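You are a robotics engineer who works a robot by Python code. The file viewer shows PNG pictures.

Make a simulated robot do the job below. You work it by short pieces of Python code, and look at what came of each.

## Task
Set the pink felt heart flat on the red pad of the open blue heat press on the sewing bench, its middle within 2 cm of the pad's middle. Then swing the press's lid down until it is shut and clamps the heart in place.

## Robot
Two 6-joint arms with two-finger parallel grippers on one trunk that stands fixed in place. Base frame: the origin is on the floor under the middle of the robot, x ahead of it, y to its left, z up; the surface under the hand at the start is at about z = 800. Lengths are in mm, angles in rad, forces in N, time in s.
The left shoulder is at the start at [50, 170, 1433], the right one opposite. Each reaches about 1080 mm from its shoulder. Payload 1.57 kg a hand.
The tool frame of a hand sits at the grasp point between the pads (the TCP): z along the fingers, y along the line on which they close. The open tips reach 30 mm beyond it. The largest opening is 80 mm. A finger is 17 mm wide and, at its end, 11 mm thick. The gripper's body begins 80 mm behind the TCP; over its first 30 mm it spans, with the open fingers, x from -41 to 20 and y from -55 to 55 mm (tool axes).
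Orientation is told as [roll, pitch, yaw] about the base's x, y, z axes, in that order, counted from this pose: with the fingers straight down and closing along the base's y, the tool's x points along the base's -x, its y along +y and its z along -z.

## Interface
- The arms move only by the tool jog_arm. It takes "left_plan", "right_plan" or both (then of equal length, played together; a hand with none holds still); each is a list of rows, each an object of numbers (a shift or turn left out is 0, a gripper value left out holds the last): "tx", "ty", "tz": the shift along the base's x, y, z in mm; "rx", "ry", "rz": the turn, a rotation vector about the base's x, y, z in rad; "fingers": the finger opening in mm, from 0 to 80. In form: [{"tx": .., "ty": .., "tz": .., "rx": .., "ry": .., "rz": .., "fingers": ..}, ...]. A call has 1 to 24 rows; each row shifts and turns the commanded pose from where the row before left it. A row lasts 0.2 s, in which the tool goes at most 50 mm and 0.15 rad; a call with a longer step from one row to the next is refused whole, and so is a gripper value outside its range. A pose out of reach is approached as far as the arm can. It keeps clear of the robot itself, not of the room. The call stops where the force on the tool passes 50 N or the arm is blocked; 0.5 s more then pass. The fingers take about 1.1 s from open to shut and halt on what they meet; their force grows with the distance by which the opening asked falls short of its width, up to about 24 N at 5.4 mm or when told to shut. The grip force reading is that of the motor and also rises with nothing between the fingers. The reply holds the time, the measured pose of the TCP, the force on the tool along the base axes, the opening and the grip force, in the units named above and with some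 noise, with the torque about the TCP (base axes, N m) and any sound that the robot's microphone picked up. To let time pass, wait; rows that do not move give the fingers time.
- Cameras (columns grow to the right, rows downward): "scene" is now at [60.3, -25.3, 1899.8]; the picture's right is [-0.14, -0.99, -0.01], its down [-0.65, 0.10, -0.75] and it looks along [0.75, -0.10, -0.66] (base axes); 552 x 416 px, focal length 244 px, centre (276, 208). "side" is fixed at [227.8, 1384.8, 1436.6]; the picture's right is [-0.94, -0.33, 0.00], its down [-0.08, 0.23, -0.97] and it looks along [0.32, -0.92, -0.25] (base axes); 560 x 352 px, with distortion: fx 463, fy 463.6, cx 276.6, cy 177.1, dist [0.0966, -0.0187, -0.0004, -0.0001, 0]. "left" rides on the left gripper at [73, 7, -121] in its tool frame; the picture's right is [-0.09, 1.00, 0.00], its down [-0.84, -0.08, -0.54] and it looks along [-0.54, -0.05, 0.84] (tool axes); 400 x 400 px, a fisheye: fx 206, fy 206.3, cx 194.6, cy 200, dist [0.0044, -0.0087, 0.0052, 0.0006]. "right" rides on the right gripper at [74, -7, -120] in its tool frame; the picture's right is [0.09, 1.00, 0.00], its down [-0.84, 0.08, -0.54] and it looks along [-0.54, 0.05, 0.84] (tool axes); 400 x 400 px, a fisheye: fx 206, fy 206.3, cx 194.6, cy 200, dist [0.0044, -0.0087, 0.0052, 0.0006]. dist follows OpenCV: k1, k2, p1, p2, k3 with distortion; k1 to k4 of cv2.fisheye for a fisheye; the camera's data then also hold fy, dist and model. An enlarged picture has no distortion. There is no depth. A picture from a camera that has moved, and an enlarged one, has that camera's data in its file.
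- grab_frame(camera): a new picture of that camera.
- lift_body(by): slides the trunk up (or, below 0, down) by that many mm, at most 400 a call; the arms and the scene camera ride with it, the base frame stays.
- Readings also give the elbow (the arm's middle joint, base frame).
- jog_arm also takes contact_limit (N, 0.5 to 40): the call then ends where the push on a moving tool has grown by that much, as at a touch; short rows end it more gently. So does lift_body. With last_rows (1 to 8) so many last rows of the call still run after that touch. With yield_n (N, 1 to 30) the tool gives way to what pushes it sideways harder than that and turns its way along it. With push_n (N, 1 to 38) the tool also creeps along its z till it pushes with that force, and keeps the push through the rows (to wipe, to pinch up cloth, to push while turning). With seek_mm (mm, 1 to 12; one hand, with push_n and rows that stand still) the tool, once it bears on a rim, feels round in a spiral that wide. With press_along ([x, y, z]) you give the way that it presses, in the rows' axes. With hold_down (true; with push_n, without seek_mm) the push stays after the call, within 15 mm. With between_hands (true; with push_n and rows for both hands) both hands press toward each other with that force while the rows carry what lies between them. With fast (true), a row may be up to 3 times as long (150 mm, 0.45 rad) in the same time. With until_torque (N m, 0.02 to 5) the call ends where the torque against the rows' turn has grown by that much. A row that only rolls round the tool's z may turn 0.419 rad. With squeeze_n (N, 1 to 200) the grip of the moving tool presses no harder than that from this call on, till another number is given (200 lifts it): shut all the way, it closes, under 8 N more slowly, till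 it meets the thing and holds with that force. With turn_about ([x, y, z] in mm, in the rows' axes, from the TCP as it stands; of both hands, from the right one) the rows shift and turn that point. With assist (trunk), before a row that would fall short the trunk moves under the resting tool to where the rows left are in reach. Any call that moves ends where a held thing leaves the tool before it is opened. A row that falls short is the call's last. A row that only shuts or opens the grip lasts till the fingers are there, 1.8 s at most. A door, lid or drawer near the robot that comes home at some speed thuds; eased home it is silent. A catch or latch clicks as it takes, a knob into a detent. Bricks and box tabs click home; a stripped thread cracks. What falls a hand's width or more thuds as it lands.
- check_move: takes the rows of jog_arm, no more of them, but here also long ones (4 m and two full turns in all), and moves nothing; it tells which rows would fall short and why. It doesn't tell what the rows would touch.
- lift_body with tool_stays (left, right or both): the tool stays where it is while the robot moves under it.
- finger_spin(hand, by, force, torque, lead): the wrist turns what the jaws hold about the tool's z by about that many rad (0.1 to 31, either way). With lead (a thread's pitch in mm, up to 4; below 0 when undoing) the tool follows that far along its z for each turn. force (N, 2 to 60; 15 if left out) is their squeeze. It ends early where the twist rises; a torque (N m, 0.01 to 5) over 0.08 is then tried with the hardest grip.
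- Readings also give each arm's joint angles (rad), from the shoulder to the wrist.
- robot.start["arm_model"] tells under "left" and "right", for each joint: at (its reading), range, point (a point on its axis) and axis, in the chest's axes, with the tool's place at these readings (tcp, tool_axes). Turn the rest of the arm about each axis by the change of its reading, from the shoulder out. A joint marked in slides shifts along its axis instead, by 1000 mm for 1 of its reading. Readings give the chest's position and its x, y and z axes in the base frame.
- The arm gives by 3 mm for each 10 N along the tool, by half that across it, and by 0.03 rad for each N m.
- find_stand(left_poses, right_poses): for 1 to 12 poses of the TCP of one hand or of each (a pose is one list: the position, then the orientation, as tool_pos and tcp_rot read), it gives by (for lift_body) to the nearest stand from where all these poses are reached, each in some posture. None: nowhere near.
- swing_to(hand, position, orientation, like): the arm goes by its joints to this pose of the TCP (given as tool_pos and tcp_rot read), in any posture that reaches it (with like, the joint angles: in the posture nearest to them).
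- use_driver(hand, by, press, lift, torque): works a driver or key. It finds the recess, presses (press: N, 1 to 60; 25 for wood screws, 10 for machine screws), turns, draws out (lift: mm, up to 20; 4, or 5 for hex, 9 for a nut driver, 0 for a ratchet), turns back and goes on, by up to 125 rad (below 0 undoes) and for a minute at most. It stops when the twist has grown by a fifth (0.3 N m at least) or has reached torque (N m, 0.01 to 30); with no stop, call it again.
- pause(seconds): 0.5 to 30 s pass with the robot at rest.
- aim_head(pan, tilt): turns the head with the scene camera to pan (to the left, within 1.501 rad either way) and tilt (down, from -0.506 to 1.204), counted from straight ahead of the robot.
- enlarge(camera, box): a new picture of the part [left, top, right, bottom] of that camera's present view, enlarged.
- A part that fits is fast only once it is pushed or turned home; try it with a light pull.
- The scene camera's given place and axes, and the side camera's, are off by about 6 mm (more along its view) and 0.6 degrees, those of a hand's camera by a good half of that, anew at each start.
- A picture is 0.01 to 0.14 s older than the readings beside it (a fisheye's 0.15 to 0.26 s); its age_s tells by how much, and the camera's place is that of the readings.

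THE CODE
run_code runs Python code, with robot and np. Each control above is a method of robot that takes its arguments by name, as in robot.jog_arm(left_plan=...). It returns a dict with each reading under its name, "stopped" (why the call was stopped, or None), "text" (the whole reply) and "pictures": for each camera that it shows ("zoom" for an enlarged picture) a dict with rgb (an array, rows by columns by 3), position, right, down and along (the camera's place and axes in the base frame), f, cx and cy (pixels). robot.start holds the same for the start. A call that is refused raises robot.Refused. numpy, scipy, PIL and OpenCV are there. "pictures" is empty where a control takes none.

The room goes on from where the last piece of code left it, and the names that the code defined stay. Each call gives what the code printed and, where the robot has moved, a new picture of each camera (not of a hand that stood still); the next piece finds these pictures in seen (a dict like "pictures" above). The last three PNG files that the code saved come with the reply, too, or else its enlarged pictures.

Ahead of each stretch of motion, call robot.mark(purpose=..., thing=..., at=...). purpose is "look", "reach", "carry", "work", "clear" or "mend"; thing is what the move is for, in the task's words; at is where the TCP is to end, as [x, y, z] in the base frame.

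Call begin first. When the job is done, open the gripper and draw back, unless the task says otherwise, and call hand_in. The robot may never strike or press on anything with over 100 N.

Request:
begin()

```text
The code runs in /workdir/runs/start0.
time_s: 0.0
left_tool_pos: [689.4, 204.1, 1210.2]
left_tcp_rot: [0.001, 0.0, 0.001]
left_contact_force: [0.8, 0.3, 0.5]
left_wrist_torque: [0.02, 0.01, -0.02]
left_gripper_width: 80.0
left_grip_force: 0.2
left_joint angles: [0.068, 0.0, 0.108, 0.124, 0.005, -1.566, -0.068]
left_elbow: [582.2, 205.3, 1435.6]
right_tool_pos: [530.1, -386.5, 1207.9]
right_tcp_rot: [0.002, 0.003, 0.0]
right_contact_force: [0.0, -0.1, 0.2]
right_wrist_torque: [-0.01, 0.01, 0.01]
right_gripper_width: 79.8
right_grip_force: 0.0
right_joint angles: [0.414, 0.0, 0.058, 0.058, -0.003, -1.564, -0.414]
right_elbow: [430.5, -336.7, 1432.7]
trunk travel left (down, up): [-938.0, 32.0]
chest position: [9.3, -9.4, 1433.8]
chest axes: [[1.0, 0.0, -0.0065], [0.0, 1.0, 0.0067], [0.0065, -0.0067, 1.0]]
head pan, tilt: [-0.143, 0.71]
at 0 s; pictures: scene, right, left, side
```

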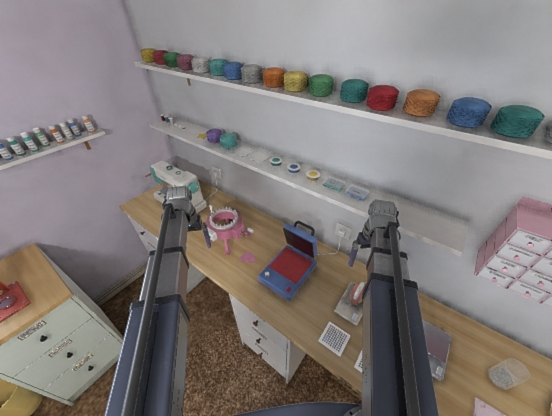

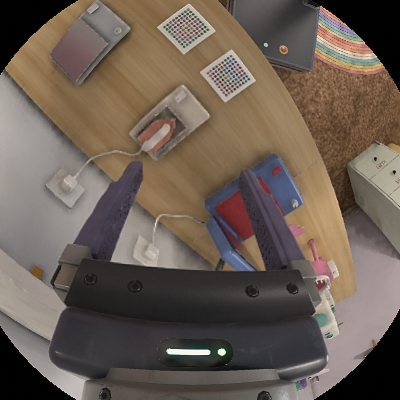

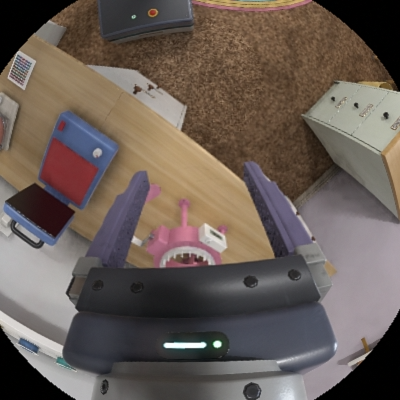

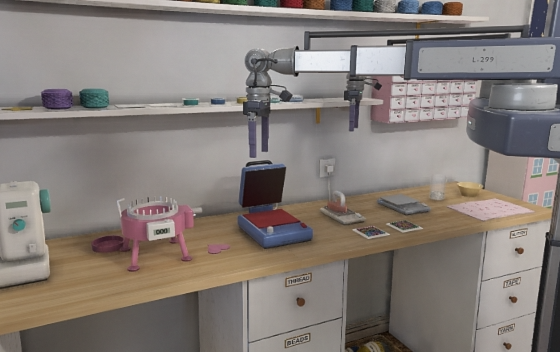

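```python
from PIL import Image
import cv2, json
print(robot.start.keys())
print(json.dumps(robot.start['arm_model'], default=lambda o: np.asarray(o).tolist()))
for k,v in robot.start['pictures'].items():
    print(k,{a:b for a,b in v.items() if a!='rgb'})
def save(p,name,s=1):
    im=Image.fromarray(np.asarray(p['rgb']).astype(np.uint8))
    if s!=1: im=im.resize((im.width*s,im.height*s),Image.LANCZOS)
    im.save(name)
Z={}
def zoom(cam,box,name):
    r=robot.enlarge(camera=cam,box=box); p=r['pictures']['zoom']; Z[name]=p; save(p,name+'.png')
    print(name,p['rgb'].shape,{a:b for a,b in p.items() if a!='rgb'}); return p
zoom('scene',[230,210,330,310],'s1')
zoom('side',[195,145,325,265],'d1')
zoom('left',[0,100,170,270],'l1')
```

```text
dict_keys(['stopped', 'text', 'time_s', 'left_tool_pos', 'left_tcp_rot', 'left_contact_force', 'left_wrist_torque', 'left_gripper_width', 'left_grip_force', 'left_joint angles', 'left_elbow', 'right_tool_pos', 'right_tcp_rot', 'right_contact_force', 'right_wrist_torque', 'right_gripper_width', 'right_grip_force', 'right_joint angles', 'right_elbow', 'trunk travel left (down, up)', 'chest position', 'chest axes', 'head pan, tilt', 'pictures', 'arm_model'])
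{"left": {"at": [0.06789, 0.0, 0.10786, 0.12357, 0.00576, -1.56556, -0.06789], "range": [[-1.8675, 1.8675], [0.0, 0.0], [0.0, 0.24435], [0.0, 0.24435], [-2.86234, 2.86234], [-2.00713, 2.00713], [-3.00197, 3.00197]], "point": [[41.4, 178.9, -111.5], [40.7, 179.7, -1.5], [427.7, 206.0, 0.9], [570.9, 215.7, 1.7], [570.9, 215.7, 1.7], [670.7, 222.5, 2.3], [671.5, 221.7, -62.6]], "axis": [[-0.0065, 0.0067, 1.0], [0.0, 0.0, 0.0], [0.9977, 0.0679, 0.006], [0.9977, 0.0679, 0.006], [-0.9977, -0.0679, -0.006], [0.0678, -0.9976, 0.013], [-0.0122, 0.0122, 0.9999]], "slides": [false, false, true, true, false, false, false], "tcp": [673.3, 219.8, -217.6], "tool_axes": [[-0.9999, -0.0001, -0.0122], [0.0001, 0.9999, -0.0122], [0.0122, -0.0122, -0.9999]]}, "right": {"at": [0.41382, 0.0, 0.05777, 0.05777, -0.00297, -1.56347, -0.41382], "range": [[-1.8675, 1.8675], [0.0, 0.0], [0.0, 0.24435], [0.0, 0.24435], [-2.86234, 2.86234], [-2.00713, 2.00713], [-3.00197, 3.00197]], "point": [[41.4, -161.1, -109.2], [40.7, -160.3, 0.8], [349.9, -296.2, 3.8], [421.1, -327.4, 4.4], [421.1, -327.4, 4.4], [512.6, -367.6, 5.3], [513.4, -368.4, -59.7]], "axis": [[0.0065, -0.0067, -1.0], [0.0, 0.0, 0.0], [0.9156, -0.4021, 0.0087], [0.9156, -0.4021, 0.0087], [0.9156, -0.4021, 0.0087], [-0.4022, -0.9155, 0.0065], [0.0121, -0.0124, -0.9999]], "slides": [false, false, true, true, false, false, false], "tcp": [515.3, -370.3, -214.7], "tool_axes": [[-0.9999, -0.0001, -0.0121], [0.0001, 0.9999, -0.0124], [0.0121, -0.0124, -0.9999]]}}
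scene {'position': array([  60.3,  -25.3, 1899.8]), 'right': array([-0.1429, -0.9897, -0.0057]), 'down': array([-0.6509,  0.0984, -0.7528]), 'along': array([ 0.7456, -0.1038, -0.6583]), 'f': 243.5, 'cx': 276.0, 'cy': 208.0, 'age_s': 0.12}
right {'position': array([ 456. , -392.9, 1327.2]), 'right': array([-9.170e-02,  9.957e-01,  8.000e-04]), 'down': array([0.8366, 0.0765, 0.5426]), 'along': array([ 0.5402,  0.0504, -0.8401]), 'f': 206.0, 'cx': 194.6, 'cy': 200.0, 'fy': 206.3, 'dist': array([ 0.0044, -0.0087,  0.0052,  0.0006]), 'model': 'fisheye', 'age_s': 0.201}
left {'position': array([ 616.3,  210.9, 1331. ]), 'right': array([0.092 , 0.9958, 0.001 ]), 'down': array([ 0.8376, -0.078 ,  0.5406]), 'along': array([ 0.5384, -0.049 , -0.8413]), 'f': 206.0, 'cx': 194.6, 'cy': 200.0, 'fy': 206.3, 'dist': array([ 0.0044, -0.0087,  0.0052,  0.0006]), 'model': 'fisheye', 'age_s': 0.226}
side {'position': array([ 227.8, 1384.8, 1436.6]), 'right': array([-0.9442, -0.3294,  0.    ]), 'down': array([-0.081 ,  0.2323, -0.9693]), 'along': array([ 0.3192, -0.9152, -0.246 ]), 'f': 463.0, 'cx': 276.6, 'cy': 177.1, 'fy': 463.6, 'dist': array([ 0.0966, -0.0187, -0.0004, -0.0001,  0.    ]), 'model': 'radial', 'age_s': 0.13}
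s1 (416, 552, 3) {'position': array([  60.3,  -25.3, 1899.8]), 'right': array([-0.1429, -0.9897, -0.0057]), 'down': array([-0.6509,  0.0984, -0.7528]), 'along': array([ 0.7456, -0.1038, -0.6583]), 'f': 1013.1, 'cx': 259.4, 'cy': -8.3, 'age_s': 0.12}
d1 (350, 560, 3) {'position': array([ 227.8, 1384.8, 1436.6]), 'right': array([-0.9442, -0.3294,  0.    ]), 'down': array([-0.081 ,  0.2323, -0.9693]), 'along': array([ 0.3192, -0.9152, -0.246 ]), 'f': 1356.1, 'cx': 328.2, 'cy': 93.7, 'age_s': 0.13}
l1 (400, 400, 3) {'position': array([ 616.3,  210.9, 1331. ]), 'right': array([0.092 , 0.9958, 0.001 ]), 'down': array([ 0.8376, -0.078 ,  0.5406]), 'along': array([ 0.5384, -0.049 , -0.8413]), 'f': 273.1, 'cx': 432.7, 'cy': 238.6, 'age_s': 0.226}
at 0 s; pictures: s1.png, d1.png, l1.png
```

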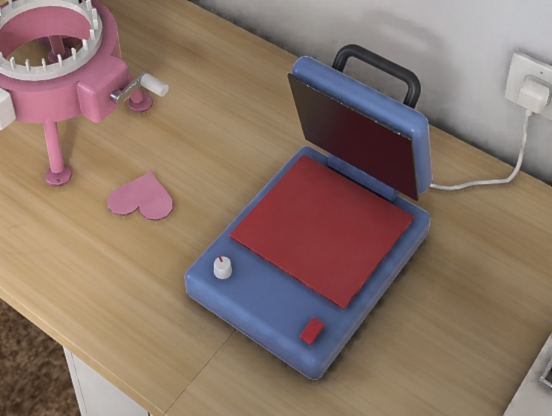

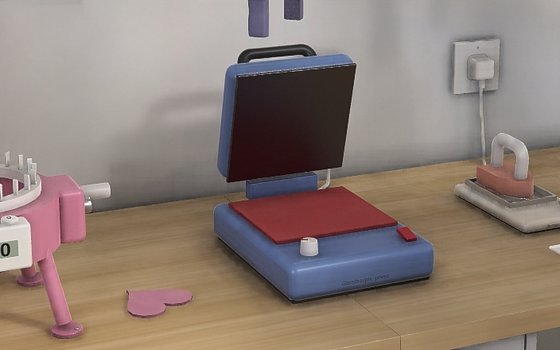

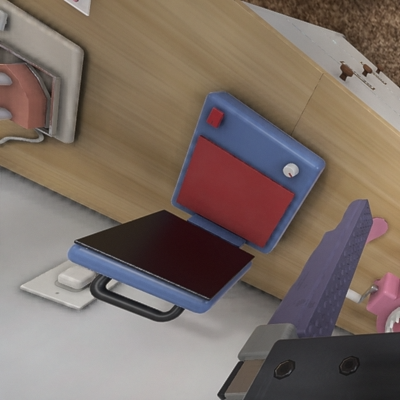

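```python
zoom('scene',[228,243,270,275],'s2')
zoom('side',[190,230,250,268],'d2')
zoom('scene',[268,215,338,267],'s3')
for n in ['s2','d2','s3']: save(Z[n],n+'.png',2)
```

```text
s2 (416, 552, 3) {'position': array([  60.3,  -25.3, 1899.8]), 'right': array([-0.1429, -0.9897, -0.0057]), 'down': array([-0.6509,  0.0984, -0.7528]), 'along': array([ 0.7456, -0.1038, -0.6583]), 'f': 3166.0, 'cx': 627.0, 'cy': -455.0, 'age_s': 0.12}
d2 (350, 560, 3) {'position': array([ 227.8, 1384.8, 1436.6]), 'right': array([-0.9442, -0.3294,  0.    ]), 'down': array([-0.081 ,  0.2323, -0.9693]), 'along': array([ 0.3192, -0.9152, -0.246 ]), 'f': 4282.5, 'cx': 801.2, 'cy': -486.4, 'age_s': 0.13}
s3 (416, 552, 3) {'position': array([  60.3,  -25.3, 1899.8]), 'right': array([-0.1429, -0.9897, -0.0057]), 'down': array([-0.6509,  0.0984, -0.7528]), 'along': array([ 0.7456, -0.1038, -0.6583]), 'f': 1920.5, 'cx': 63.1, 'cy': -52.2, 'age_s': 0.12}
at 0 s; pictures: s2.png, d2.png, s3.png
```

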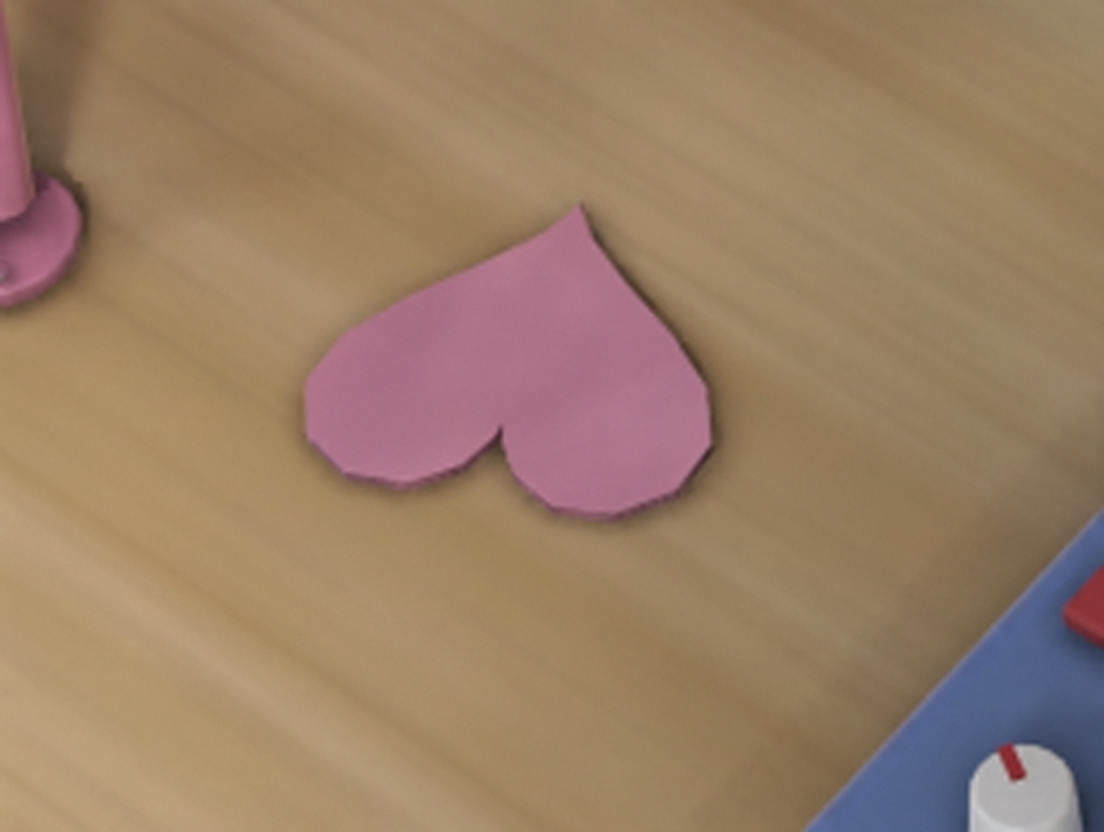

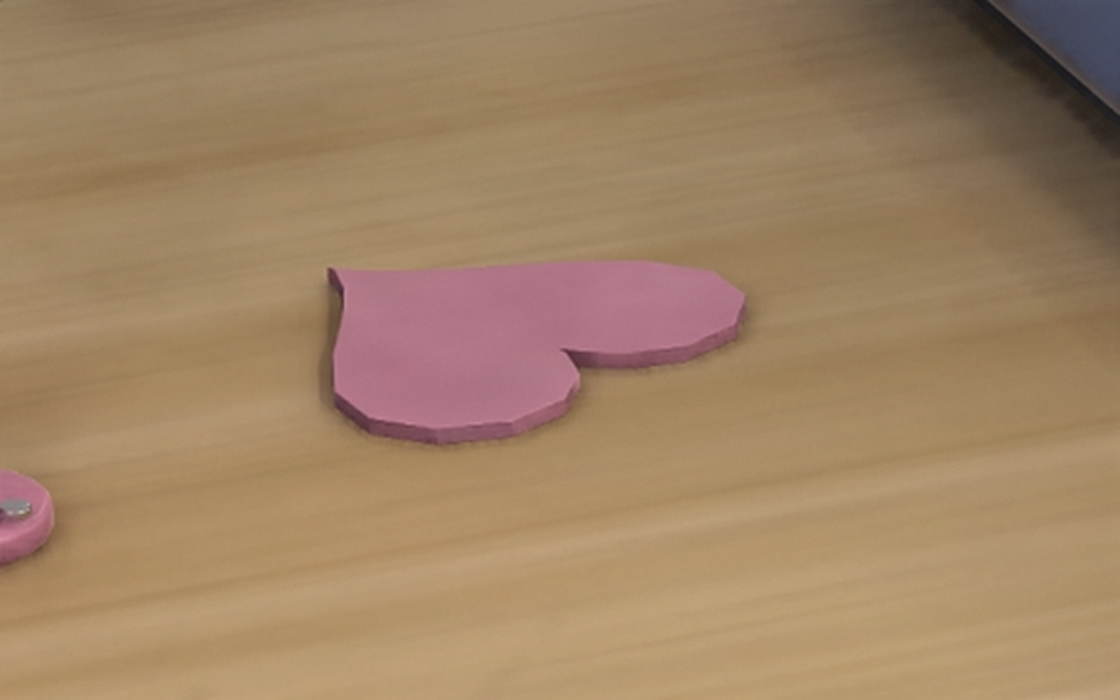

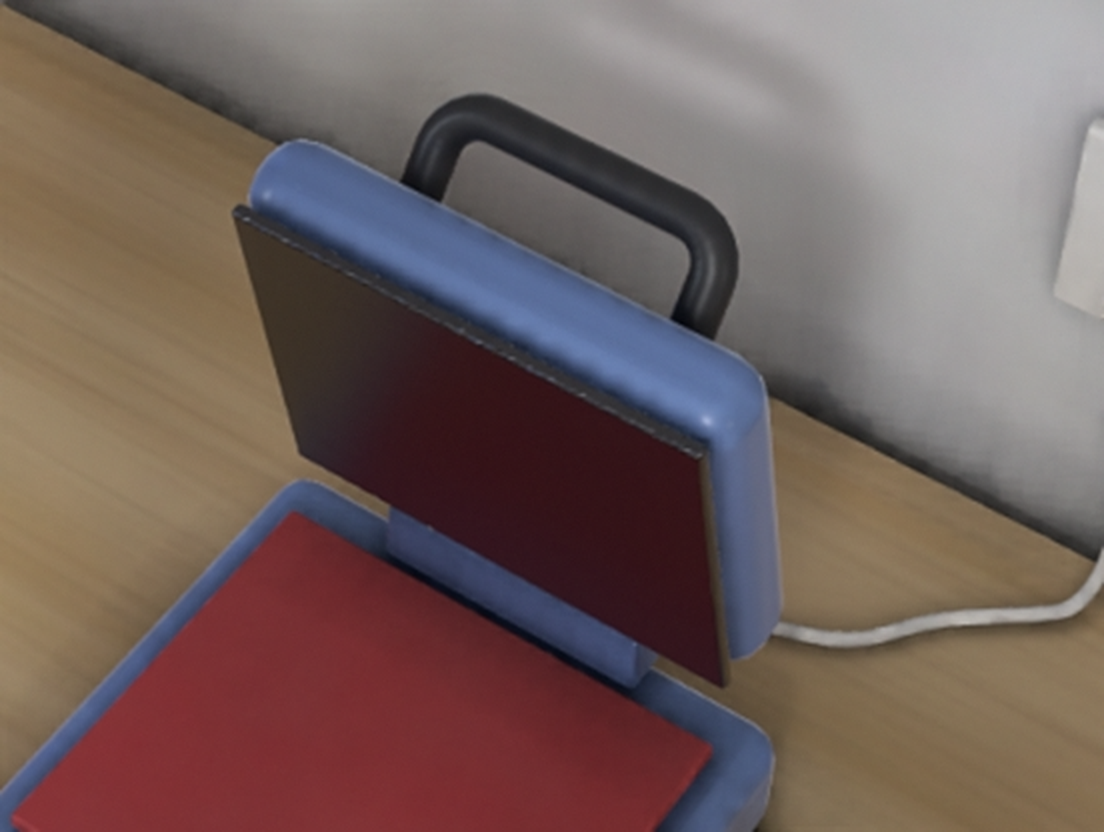

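```python
zoom('scene',[250,243,328,302],'s4')
zoom('side',[220,155,310,211],'d3')
zoom('side',[230,196,320,252],'d4')
for n in ['s4','d3','d4']: save(Z[n],n+'.png',2)
```

```text
s4 (416, 552, 3) {'position': array([  60.3,  -25.3, 1899.8]), 'right': array([-0.1429, -0.9897, -0.0057]), 'down': array([-0.6509,  0.0984, -0.7528]), 'along': array([ 0.7456, -0.1038, -0.6583]), 'f': 1717.2, 'cx': 184.3, 'cy': -246.8, 'age_s': 0.12}
d3 (350, 560, 3) {'position': array([ 227.8, 1384.8, 1436.6]), 'right': array([-0.9442, -0.3294,  0.    ]), 'down': array([-0.081 ,  0.2323, -0.9693]), 'along': array([ 0.3192, -0.9152, -0.246 ]), 'f': 2885.4, 'cx': 351.9, 'cy': 138.1, 'age_s': 0.13}
d4 (350, 560, 3) {'position': array([ 227.8, 1384.8, 1436.6]), 'right': array([-0.9442, -0.3294,  0.    ]), 'down': array([-0.081 ,  0.2323, -0.9693]), 'along': array([ 0.3192, -0.9152, -0.246 ]), 'f': 2885.4, 'cx': 289.8, 'cy': -116.6, 'age_s': 0.13}
at 0 s; pictures: s4.png, d3.png, d4.png
```

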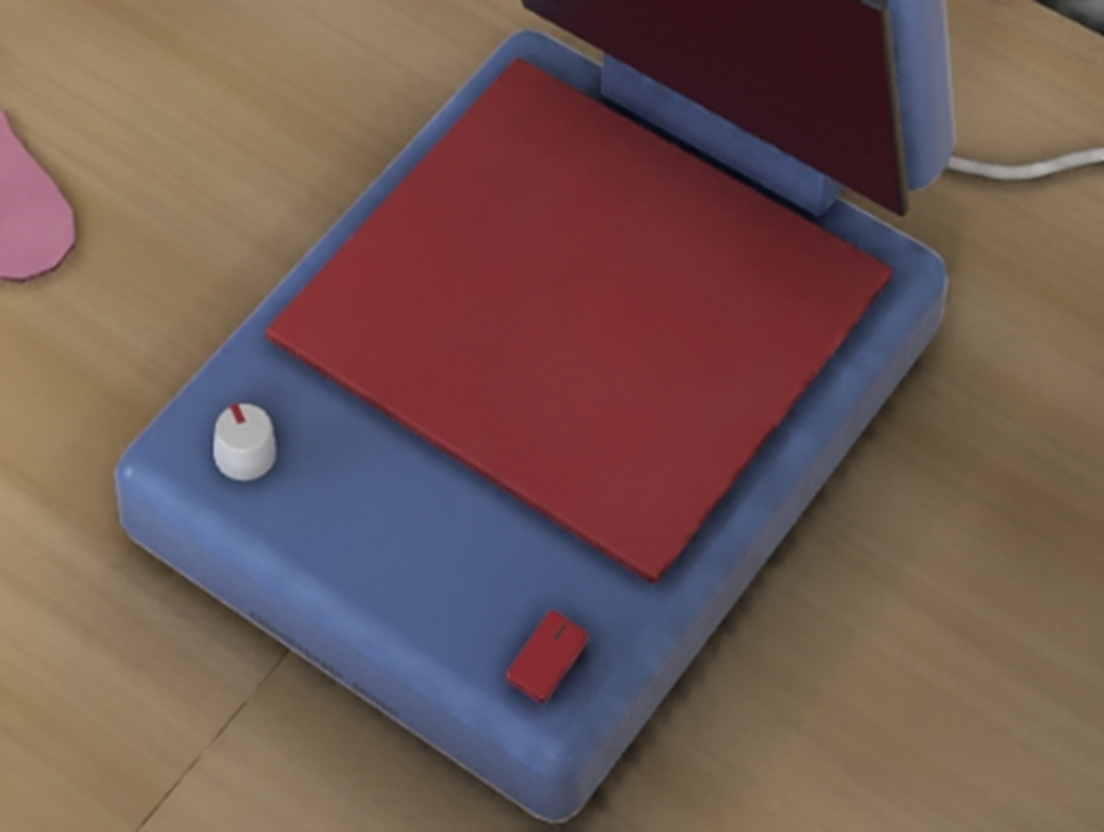

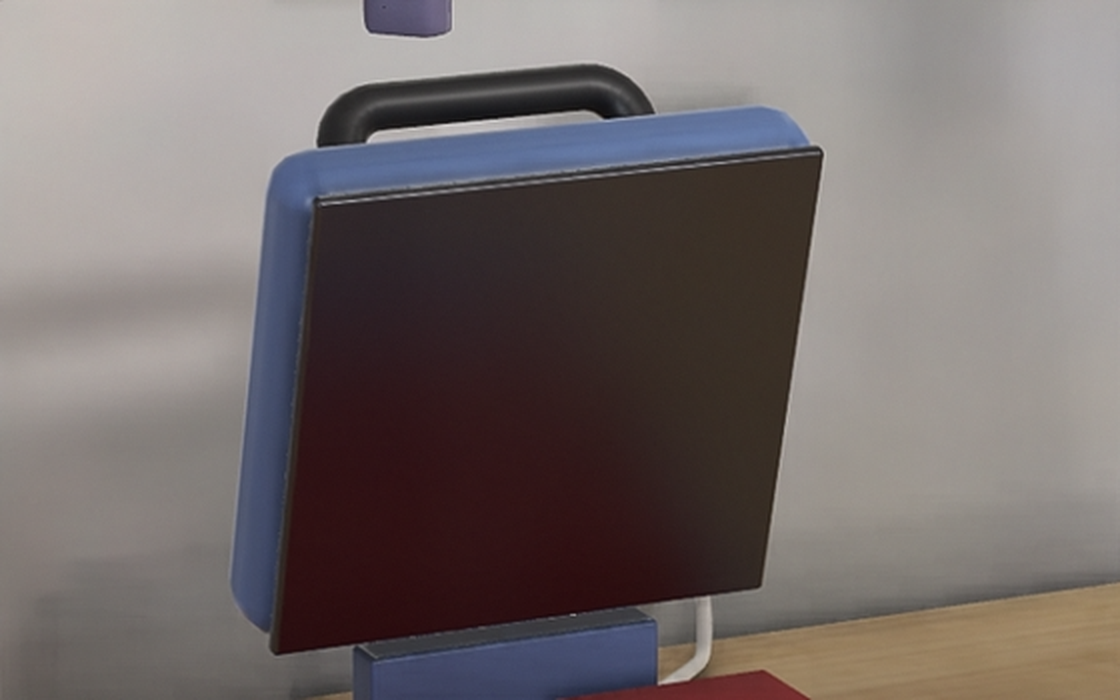

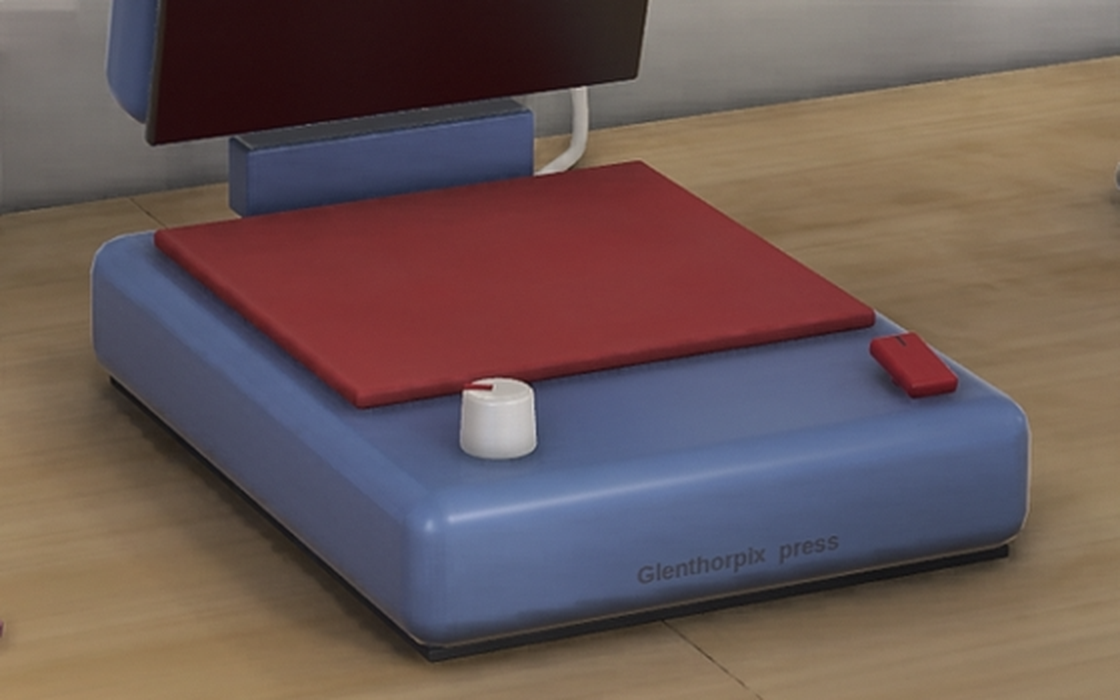

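```python
zoom('left',[0,170,90,260],'l2')
zoom('left',[25,105,130,215],'l3')
zoom('right',[195,145,325,275],'r1')
for n in ['l2','l3','r1']: save(Z[n],n+'.png',2)
```

```text
l2 (400, 400, 3) {'position': array([ 616.3,  210.9, 1331. ]), 'right': array([0.092 , 0.9958, 0.001 ]), 'down': array([ 0.8376, -0.078 ,  0.5406]), 'along': array([ 0.5384, -0.049 , -0.8413]), 'f': 449.8, 'cx': 650.3, 'cy': 148.0, 'age_s': 0.226}
l3 (400, 400, 3) {'position': array([ 616.3,  210.9, 1331. ]), 'right': array([0.092 , 0.9958, 0.001 ]), 'down': array([ 0.8376, -0.078 ,  0.5406]), 'along': array([ 0.5384, -0.049 , -0.8413]), 'f': 456.9, 'cx': 548.2, 'cy': 331.5, 'age_s': 0.226}
r1 (400, 400, 3) {'position': array([ 456. , -392.9, 1327.2]), 'right': array([-9.170e-02,  9.957e-01,  8.000e-04]), 'down': array([0.8366, 0.0765, 0.5426]), 'along': array([ 0.5402,  0.0504, -0.8401]), 'f': 517.3, 'cx': -1.2, 'cy': 166.9, 'age_s': 0.201}
at 0 s; pictures: l2.png, l3.png, r1.png
```

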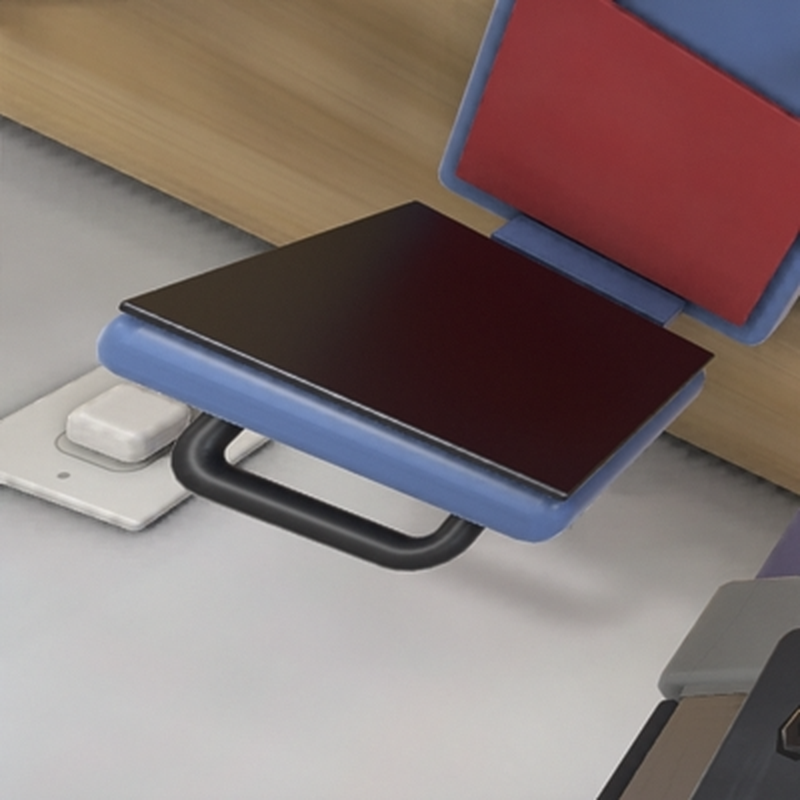

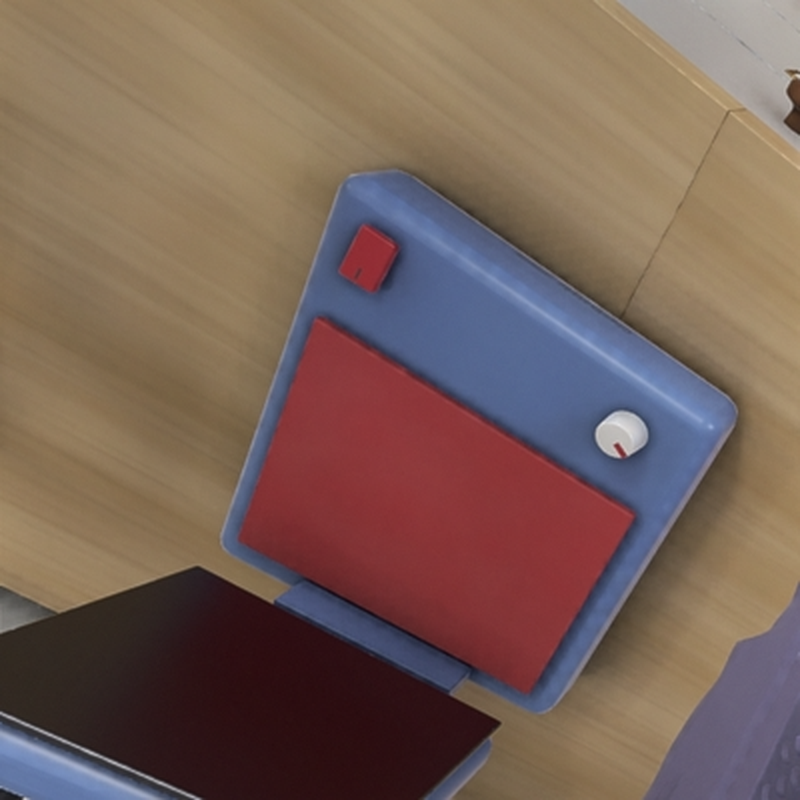

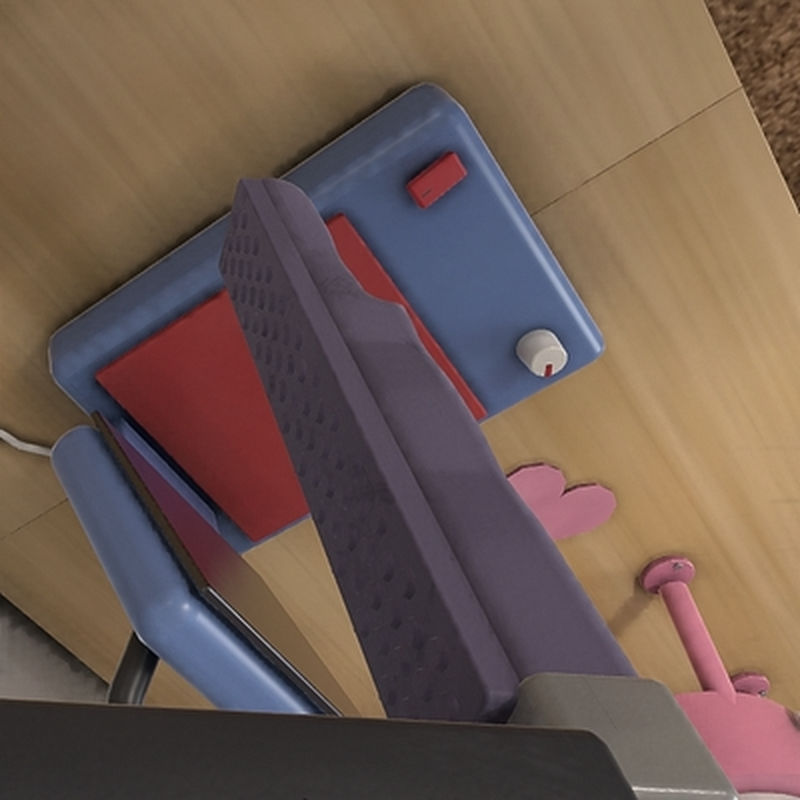

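```python
from scipy.spatial.transform import Rotation as Rot
from scipy.optimize import least_squares
np.set_printoptions(precision=3,suppress=True,linewidth=160)
obs={
'padBL':dict(s4=(517,58),d4=(156,232),l3=(530,694),r1=(254,542),s3=(294,512),l2=(745,325)),
'padBR':dict(s4=(892,270),d4=(640,160),l3=(239,540),r1=(97,376),s3=(713,746),l2=(457,176)),
'padFL':dict(s4=(266,331),d4=(358,394),l3=(634,517),r1=(486,415)),
'padFR':dict(s4=(655,577),d4=(875,312),l3=(316,319),r1=(341,215)),
'plTL':dict(s3=(235,213),d3=(316,203),l2=(567,495)),
'plTR':dict(s3=(702,458),d3=(823,151),l2=(119,305),r1=(208,587)),
'plBL':dict(s3=(300,454),d3=(277,655),l2=(714,355),l3=(501,723)),
'plBR':dict(s3=(724,687),d3=(761,587),l2=(415,201),l3=(197,566),r1=(97,411)),
'notch':dict(s2=(501,425),d2=(563,349),r1=(562,495)),
'tip':dict(s2=(580,203),d2=(329,267)),
'knob':dict(s4=(243,426),d4=(498,388),l3=(617,438),r1=(547,360)),
'hbL':dict(d4=(247,152),l3=(449,692)),
'hbR':dict(d4=(532,112),l3=(276,601)),
'seam':dict(l3=(729,110),r1=(741,89)),
}
camid={'s':0,'d':1,'l':2,'r':3}
CP=np.zeros((4,6))
def cam(n,cp=None):
    cp=CP if cp is None else cp
    p=Z[n]; c=cp[camid[n[0]]]
    R=np.array([p['right'],p['down'],p['along']]).T
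    return p['position']+R@c[:3], R@Rot.from_rotvec(c[3:]).as_matrix(), p
def proj(n,X,cp=None,s=2):
    o,R,p=cam(n,cp); q=(np.asarray(X)-o)@R
    return np.stack([p['f']*q[...,0]/q[...,2]+p['cx'],p['f']*q[...,1]/q[...,2]+p['cy']],-1)*s
def ray(n,uv,s=2):
    o,R,p=cam(n); d=R@np.array([(uv[0]/s-p['cx'])/p['f'],(uv[1]/s-p['cy'])/p['f'],1]); return o,d/np.linalg.norm(d)
def tri(ob):
    A=np.zeros((3,3));b=np.zeros(3)
    for n,uv in ob.items():
        o,d=ray(n,uv); M=np.eye(3)-np.outer(d,d); A+=M;b+=M@o
    return np.linalg.solve(A,b)
def onz(n,uv,z,s=2):
    o,d=ray(n,uv,s); return o+d*(z-o[2])/d[2]
P0={k:tri(v) for k,v in obs.items()}
for k in P0: print(k,P0[k])
def ba():
    global CP,P
    keys=list(obs)
    def res(x):
        cp=x[:24].reshape(4,6); X=dict(zip(keys,x[24:].reshape(-1,3))); r=[]
        for k in keys:
            for n,uv in obs[k].items():
                r+=list((proj(n,X[k],cp)-uv)/2.0)
        for i,sc in enumerate([1,1,.55,.55]):
            r+=list(cp[i,:3]/(np.array([3.5,3.5,6])*sc))+list(cp[i,3:]/(0.006*sc))
        zs=np.array([X[k][2] for k in ['padBL','padBR','padFL','padFR']]); r+=list((zs-zs.mean())/0.2)
        r+=[(X['plTL'][2]-X['plTR'][2])/.3,(X['plBL'][2]-X['plBR'][2])/.3,(X['notch'][2]-X['tip'][2])/.3]
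        return np.array(r)
    x0=np.r_[CP.ravel(),np.concatenate([tri(obs[k]) for k in keys])]
    s=least_squares(res,x0,x_scale='jac'); CP=s.x[:24].reshape(4,6); P=dict(zip(keys,s.x[24:].reshape(-1,3)))
    print('cost',s.cost,len(s.fun)); print(CP)
    for k in P: print(k,P[k])
ba()
```

```text
padBL [ 918.076 -193.127  843.791]
padBR [ 797.208 -313.756  845.005]
padFL [802.518 -78.595 847.257]
padFR [ 682.507 -199.046  847.272]
plTL [ 895.178 -172.067 1025.115]
plTR [ 768.536 -284.22  1029.768]
plBL [ 923.568 -198.885  869.68 ]
plBR [ 798.642 -312.693  874.332]
notch [901.393  28.827 797.515]
tip [969.489   1.485 793.119]
knob [754.34  -65.306 859.233]
hbL [ 893.271 -207.908  874.635]
hbR [ 823.267 -275.846  874.822]
seam [612.033  24.183 786.881]
cost 20.898880794091323 133
[[-3.632  2.324 -2.119 -0.002 -0.01   0.003]
 [ 1.442  2.392 -2.222 -0.001  0.    -0.006]
 [-1.412 -0.33   0.802  0.001 -0.002  0.002]
 [-0.134  1.836 -1.531 -0.004  0.004  0.004]]
padBL [ 912.009 -182.6    848.89 ]
padBR [ 792.985 -302.547  848.939]
padFL [800.181 -70.707 848.942]
padFR [ 680.678 -190.654  848.894]
plTL [ 886.087 -157.022 1029.864]
plTR [ 766.723 -276.601 1029.988]
plBL [ 913.853 -185.415  876.935]
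plBR [ 795.416 -304.763  876.965]
notch [899.91   40.5   797.811]
tip [958.512  20.619 797.785]
knob [752.363 -57.427 861.471]
hbL [ 894.829 -215.95   867.096]
hbR [ 823.891 -284.171  867.752]
seam [612.683  25.497 795.153]
at 0 s; pictures: none, as the robot has not moved
```

```python
C=np.mean([P[k] for k in ['padBL','padBR','padFL','padFR']],0)
U=(P['padBL']+P['padBR']-P['padFL']-P['padFR']);U[2]=0;U/=np.linalg.norm(U)
V=np.array([-U[1],U[0],0]);W=np.array([0,0,1.])
print(C,U,V)
def loc(X): X=np.asarray(X); return np.stack([(X-C)@U,(X-C)@V,X[...,2]],-1)
def glob(u,v,z): return np.array([C[0],C[1],0])+u*U+v*V+z*W
for k in P: print(k,loc(P[k]))
# handle bar centre line
hl={'s3':[(510,131),(670,207)],'d3':[(390,104),(580,87)],'l2':[(240,494),(380,546)]}
def res(x):
    r=[]
    for n,pts in hl.items():
        a=proj(n,glob(x[0],-40,x[1]));b=proj(n,glob(x[0],40,x[1]));d=(b-a)/np.linalg.norm(b-a)
        for p in pts: q=np.array(p)-a; r.append(q[0]*d[1]-q[1]*d[0])
    return r
s=least_squares(res,[100,1020]);print('handle',s.x,s.fun)
for uv in [(447,125),(718,245),(590,148),(571,188)]: print(loc(onz('s3',uv,s.x[1])))
outl=[(580,203),(551,229),(490,260),(410,294),(346,332),(305,383),(306,437),(345,472),(403,483),(461,466),(493,437),(501,425),(503,440),(513,475),(556,508),(620,513),(677,490),(711,445),(707,388),(675,335),(630,282),(594,236)]
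H=np.array([onz('s2',uv,797.8) for uv in outl]);print(H)
m=cv2.moments(H[:,:2].astype(np.float32));HC=np.array([m['m10']/m['m00'],m['m01']/m['m00']]);print(HC)
for a in range(-90,91,10):
    d=np.array([np.cos(np.radians(a)),np.sin(np.radians(a))]);e=np.array([-d[1],d[0]]);q=(H[:,:2]-HC)@d;w=(H[:,:2]-HC)@e
    print(a,round(q.min(),1),round(q.max(),1),round(np.ptp(q),1),w[q.argmin()].round(1),w[q.argmax()].round(1))
zoom('scene',[140,100,480,340],'s5');save(Z['s5'],'s5.png',2)
zoom('side',[60,30,440,280],'d5');save(Z['d5'],'d5.png',2)
zoom('side',[215,40,335,165],'d6');save(Z['d6'],'d6.png',2)
```

```text
[ 796.463 -186.627  848.916] [ 0.708 -0.707  0.   ] [0.707 0.708 0.   ]
padBL [ 78.922  84.489 848.89 ]
padBR [ 79.443 -84.489 848.939]
padFL [-79.273  84.659 848.942]
padFR [-79.091 -84.659 848.894]
plTL [  42.505   84.275 1029.864]
plTR [  42.526  -84.684 1029.988]
plBL [ 82.215  83.8   876.935]
plBR [ 82.728 -84.34  876.965]
notch [-87.273 233.819 797.811]
tip [-31.756 261.156 797.785]
knob [-122.495   60.271  861.471]
hbL [ 90.327  48.75  867.096]
hbR [ 88.329 -49.649 867.752]
seam [-279.931   20.261  795.153]
handle [ 115.638 1040.147] [ 1.549 -1.134 -0.463  0.966 -1.748  0.783]
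[ 105.379   46.598 1040.147]
[ 110.768  -49.07  1040.147]
[ 123.332    4.673 1040.147]
[ 104.901    0.137 1040.147]
[[957.721  20.599 797.8  ]
 [951.454  27.32  797.8  ]
 [944.907  40.985 797.8  ]
 [938.217  58.655 797.8  ]
 [929.996  72.758 797.8  ]
 [917.665  81.894 797.8  ]
 [903.398  82.045 797.8  ]
 [893.062  74.088 797.8  ]
 [888.398  62.015 797.8  ]
 [890.96   49.669 797.8  ]
 [897.477  42.591 797.8  ]
 [900.355  40.751 797.8  ]
 [896.379  40.52  797.8  ]
 [887.001  38.866 797.8  ]
 [877.197  30.316 797.8  ]
 [873.924  17.044 797.8  ]
 [878.005   4.759 797.8  ]
 [888.509  -3.198 797.8  ]
 [903.51   -3.443 797.8  ]
 [918.594   2.372 797.8  ]
 [934.34   11.081 797.8  ]
 [948.112  18.09  797.8  ]]
[912.215  36.191]
-90 -45.9 39.6 85.5 -8.8 -8.7
-80 -46.7 37.5 84.2 -0.7 -15.5
-70 -46.1 34.3 80.4 7.4 -21.7
-60 -44.1 36.3 80.4 15.3 31.6
-50 -41.3 41.2 82.5 9.7 24.8
-40 -39.0 44.9 83.9 16.7 17.3
-30 -35.5 47.2 82.7 23.2 9.2
-20 -31.2 48.1 79.3 16.1 0.9
-10 -34.4 47.5 81.9 -25.5 -7.5
0 -38.3 45.5 83.8 -19.1 -15.6
10 -41.0 42.1 83.1 -12.2 -23.3
20 -42.9 37.4 80.3 -17.8 -30.2
30 -45.3 33.7 79.1 -10.1 6.5
40 -46.4 37.1 83.5 -2.1 16.6
50 -46.1 39.4 85.5 6.0 9.9
60 -46.0 42.3 88.3 0.8 18.1
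70 -45.1 44.8 89.9 8.8 10.5
80 -42.9 46.0 88.9 16.5 2.6
90 -39.6 45.9 85.5 8.7 8.8
s5 (416, 552, 3) {'position': array([  60.3,  -25.3, 1899.8]), 'right': array([-0.143, -0.99 , -0.006]), 'down': array([-0.651,  0.098, -0.753]), 'along': array([ 0.746, -0.104, -0.658]), 'f': 395.4, 'cx': 220.8, 'cy': 188.5, 'age_s': 0.12}
d5 (350, 560, 3) {'position': array([ 227.8, 1384.8, 1436.6]), 'right': array([-0.944, -0.329,  0.   ]), 'down': array([-0.081,  0.232, -0.969]), 'along': array([ 0.319, -0.915, -0.246]), 'f': 654.1, 'cx': 315.8, 'cy': 205.4, 'age_s': 0.13}
d6 (350, 560, 3) {'position': array([ 227.8, 1384.8, 1436.6]), 'right': array([-0.944, -0.329,  0.   ]), 'down': array([-0.081,  0.232, -0.969]), 'along': array([ 0.319, -0.915, -0.246]), 'f': 1309.9, 'cx': 284.4, 'cy': 383.9, 'age_s': 0.13}
at 0 s; pictures: s5.png, d5.png, d6.png
```

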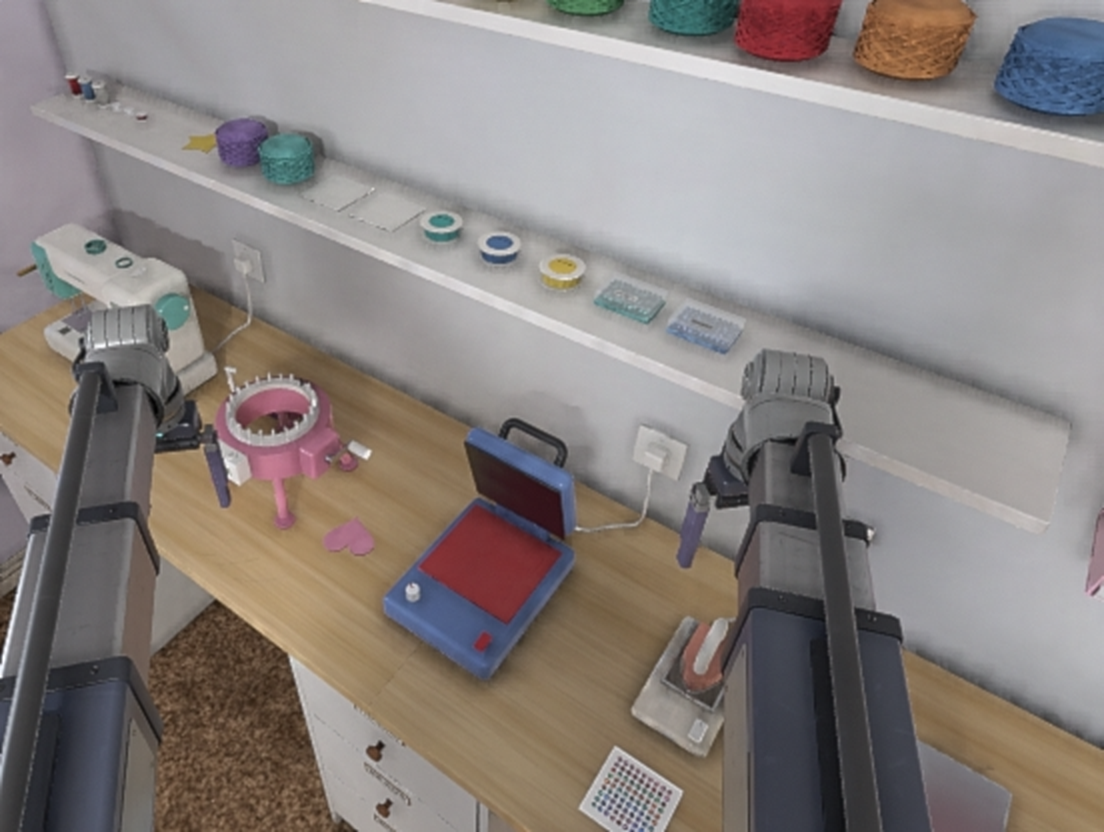

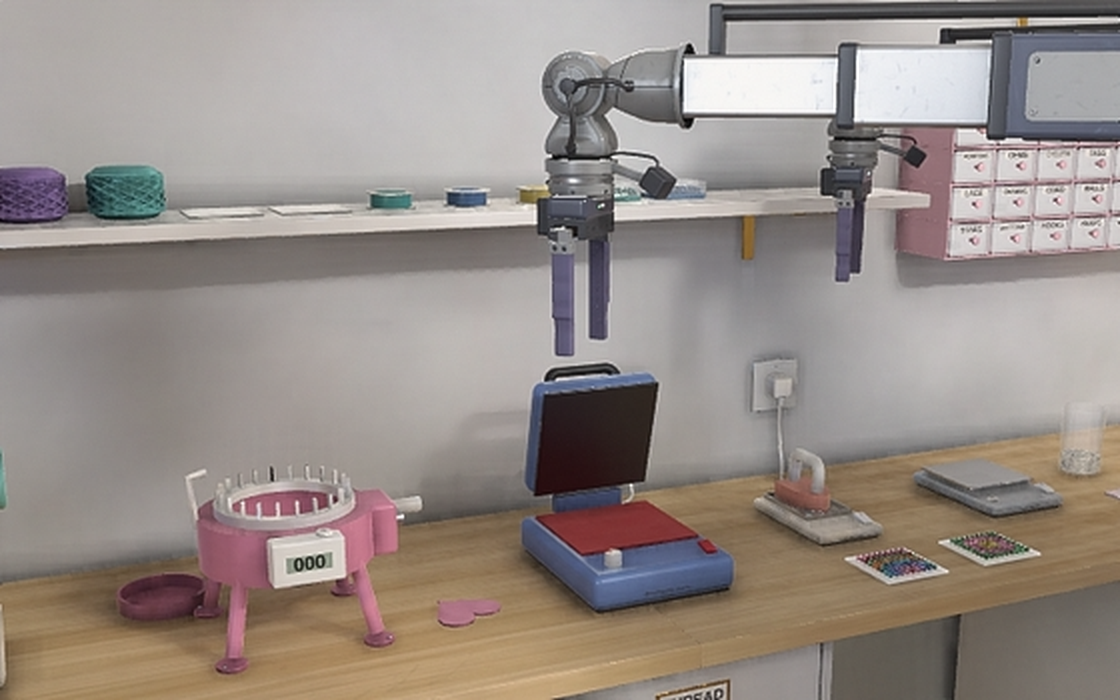

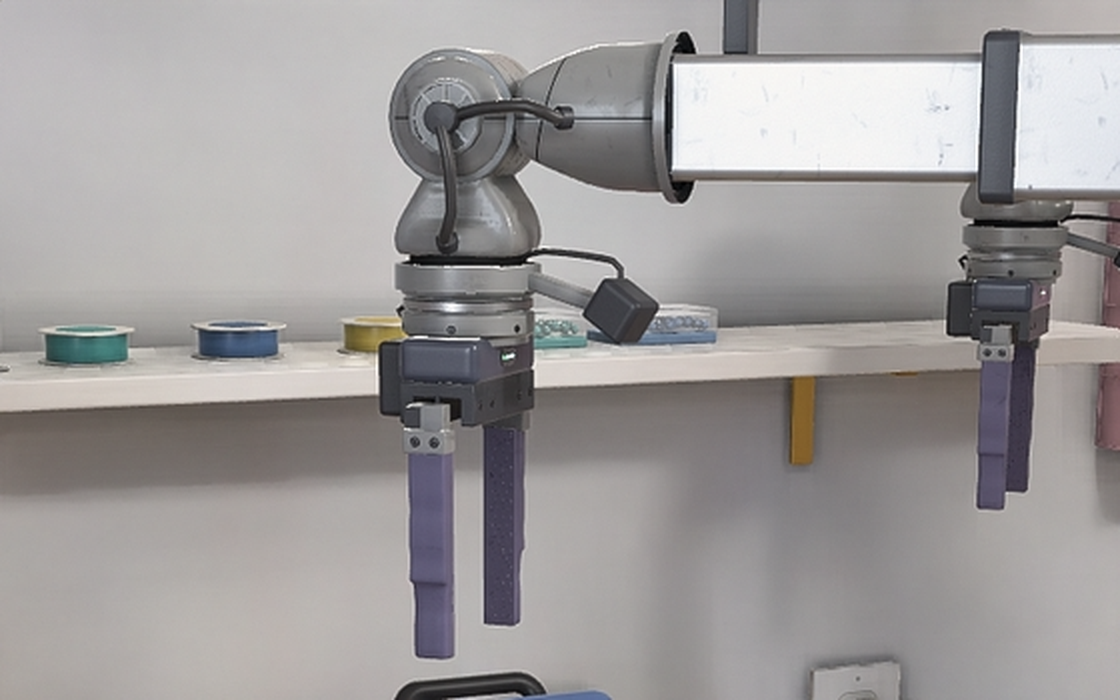

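```python
for nm,ob in {'crank end':dict(s1=(165*2,89*2),d1=(109*2,189*2)),'crank root':dict(s1=(143*2,80*2),d1=(84*2,192*2)),'foot':dict(s1=(58*2,176*2),d1=(66*2,329*2)),
 'bluespool':dict(s5=(499,243),d5=(468,190)),'tealspool':dict(s5=(441,221),d5=(390,192)),'plug':dict(s1=(535*2,95*2),d1=(481*2,68*2))}.items():
    X=tri(ob);print(nm,X,loc(X),[ (proj(n,X)-uv).round(1) for n,uv in ob.items()])
def line_fit(hl,x0):
    def res(x):
        r=[]
        for n,pts in hl.items():
            a=proj(n,glob(x[0],-40,x[1]));b=proj(n,glob(x[0],40,x[1]));d=(b-a)/np.linalg.norm(b-a)
            for p in pts: q=np.array(p)-a; r.append(q[0]*d[1]-q[1]*d[0])
        return r
    s=least_squares(res,x0);return s.x,s.fun
print('shelf front top',line_fit({'s5':[(33,107),(1048,522)],'d6':[(0,387),(900,345)]},[150,1250]))
print('wall',loc(onz('s3',(1000,510),795)),loc(onz('s3',(130,72),795)))
print(robot.check_move(right_plan=[dict(tx=366,ty=404,rz=0.59),dict(tz=-383)])['text'])
print(robot.check_move(right_plan=[dict(tx=366,ty=404,rz=0.59),dict(tz=-383)],left_plan=[{},dict(tz=-383)])['text'])
print(robot.check_move(right_plan=[dict(tz=-20)]*12)['text'])
print(robot.find_stand(right_poses=[[896,18,825,0,0,0.59]]))
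zoom('scene',[200,200,280,270],'s6');save(Z['s6'],'s6.png',2)
zoom('side',[110,190,240,275],'d7');save(Z['d7'],'d7.png',2)
zoom('left',[110,165,240,275],'l4');save(Z['l4'],'l4.png',2)
```

```text
crank end [995.212  -9.581 913.613] [ 15.553 265.715 913.613] [array([0.2, 1.6]), array([-1. , -1.2])]
crank root [1013.694   18.481  916.351] [  8.805 298.632 916.351] [array([0.2, 1.5]), array([-0.9, -1.1])]
foot [967.16  148.454 798.594] [-115.957  357.73   798.594] [array([-0.5, -1.8]), array([2. , 1.6])]
bluespool [1026.804 -230.617 1286.885] [ 194.084  131.618 1286.885] [array([0.2, 0.9]), array([-0.5, -0.8])]
tealspool [1103.698 -156.168 1286.836] [ 195.897  238.632 1286.836] [array([0.1, 0.4]), array([-0.1, -0.4])]
plug [ 684.037 -398.3   1059.402] [  69.999 -229.228 1059.402] [array([ 24.2, 147. ]), array([-80.6, -77.1])]
shelf front top (array([ 114.721, 1261.288]), array([ 1.588, -0.773,  2.453, -2.873]))
wall [270.154 -98.837 795.   ] [266.522 298.384 795.   ]
right hand would fall short: row 2 (row 2: joint 2, 3 at its end (1 is at the shoulder); short by 383.0 mm and 0.0 rad; no clear posture reaches the last pose from here; with assist the robot looks for a place from which the rows are in reach)
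left hand would fall short: row 2 (row 2: the arm can't take that pose from this posture; short by 383.0 mm and 0.0 rad; no clear posture reaches the last pose from here; with assist the robot looks for a place from which the rows are in reach)
right hand would fall short: row 2 (row 2: joint 2, 3 at its end (1 is at the shoulder); short by 383.0 mm and 0.0 rad; no clear posture reaches the last pose from here; with assist the robot looks for a place from which the rows are in reach)
right hand would fall short: row 1, 2, 3, 4, 5, 6, 7, 8, 9, 10, 11, 12 (row 1: the arm can't take that pose from this posture; short by 20.0 mm and 0.0 rad; no clear posture reaches the last pose from here; with assist the robot looks for a place from which the rows are in reach)
{'stopped': None, 'text': 'by: None', 'by': None, 'pictures': {}}
s6 (416, 552, 3) {'position': array([  60.3,  -25.3, 1899.8]), 'right': array([-0.143, -0.99 , -0.006]), 'down': array([-0.651,  0.098, -0.753]), 'along': array([ 0.746, -0.104, -0.658]), 'f': 1447.3, 'cx': 489.9, 'cy': 47.5, 'age_s': 0.12}
d7 (350, 560, 3) {'position': array([ 227.8, 1384.8, 1436.6]), 'right': array([-0.944, -0.329,  0.   ]), 'down': array([-0.081,  0.232, -0.969]), 'along': array([ 0.319, -0.915, -0.246]), 'f': 1915.5, 'cx': 695.7, 'cy': -52.8, 'age_s': 0.13}
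l4 (400, 400, 3) {'position': array([ 616.3,  210.9, 1331. ]), 'right': array([0.092, 0.996, 0.001]), 'down': array([ 0.838, -0.078,  0.541]), 'along': array([ 0.538, -0.049, -0.841]), 'f': 578.1, 'cx': 264.1, 'cy': 135.4, 'age_s': 0.226}
at 0 s; pictures: scene, side, s6.png, d7.png, l4.png
```

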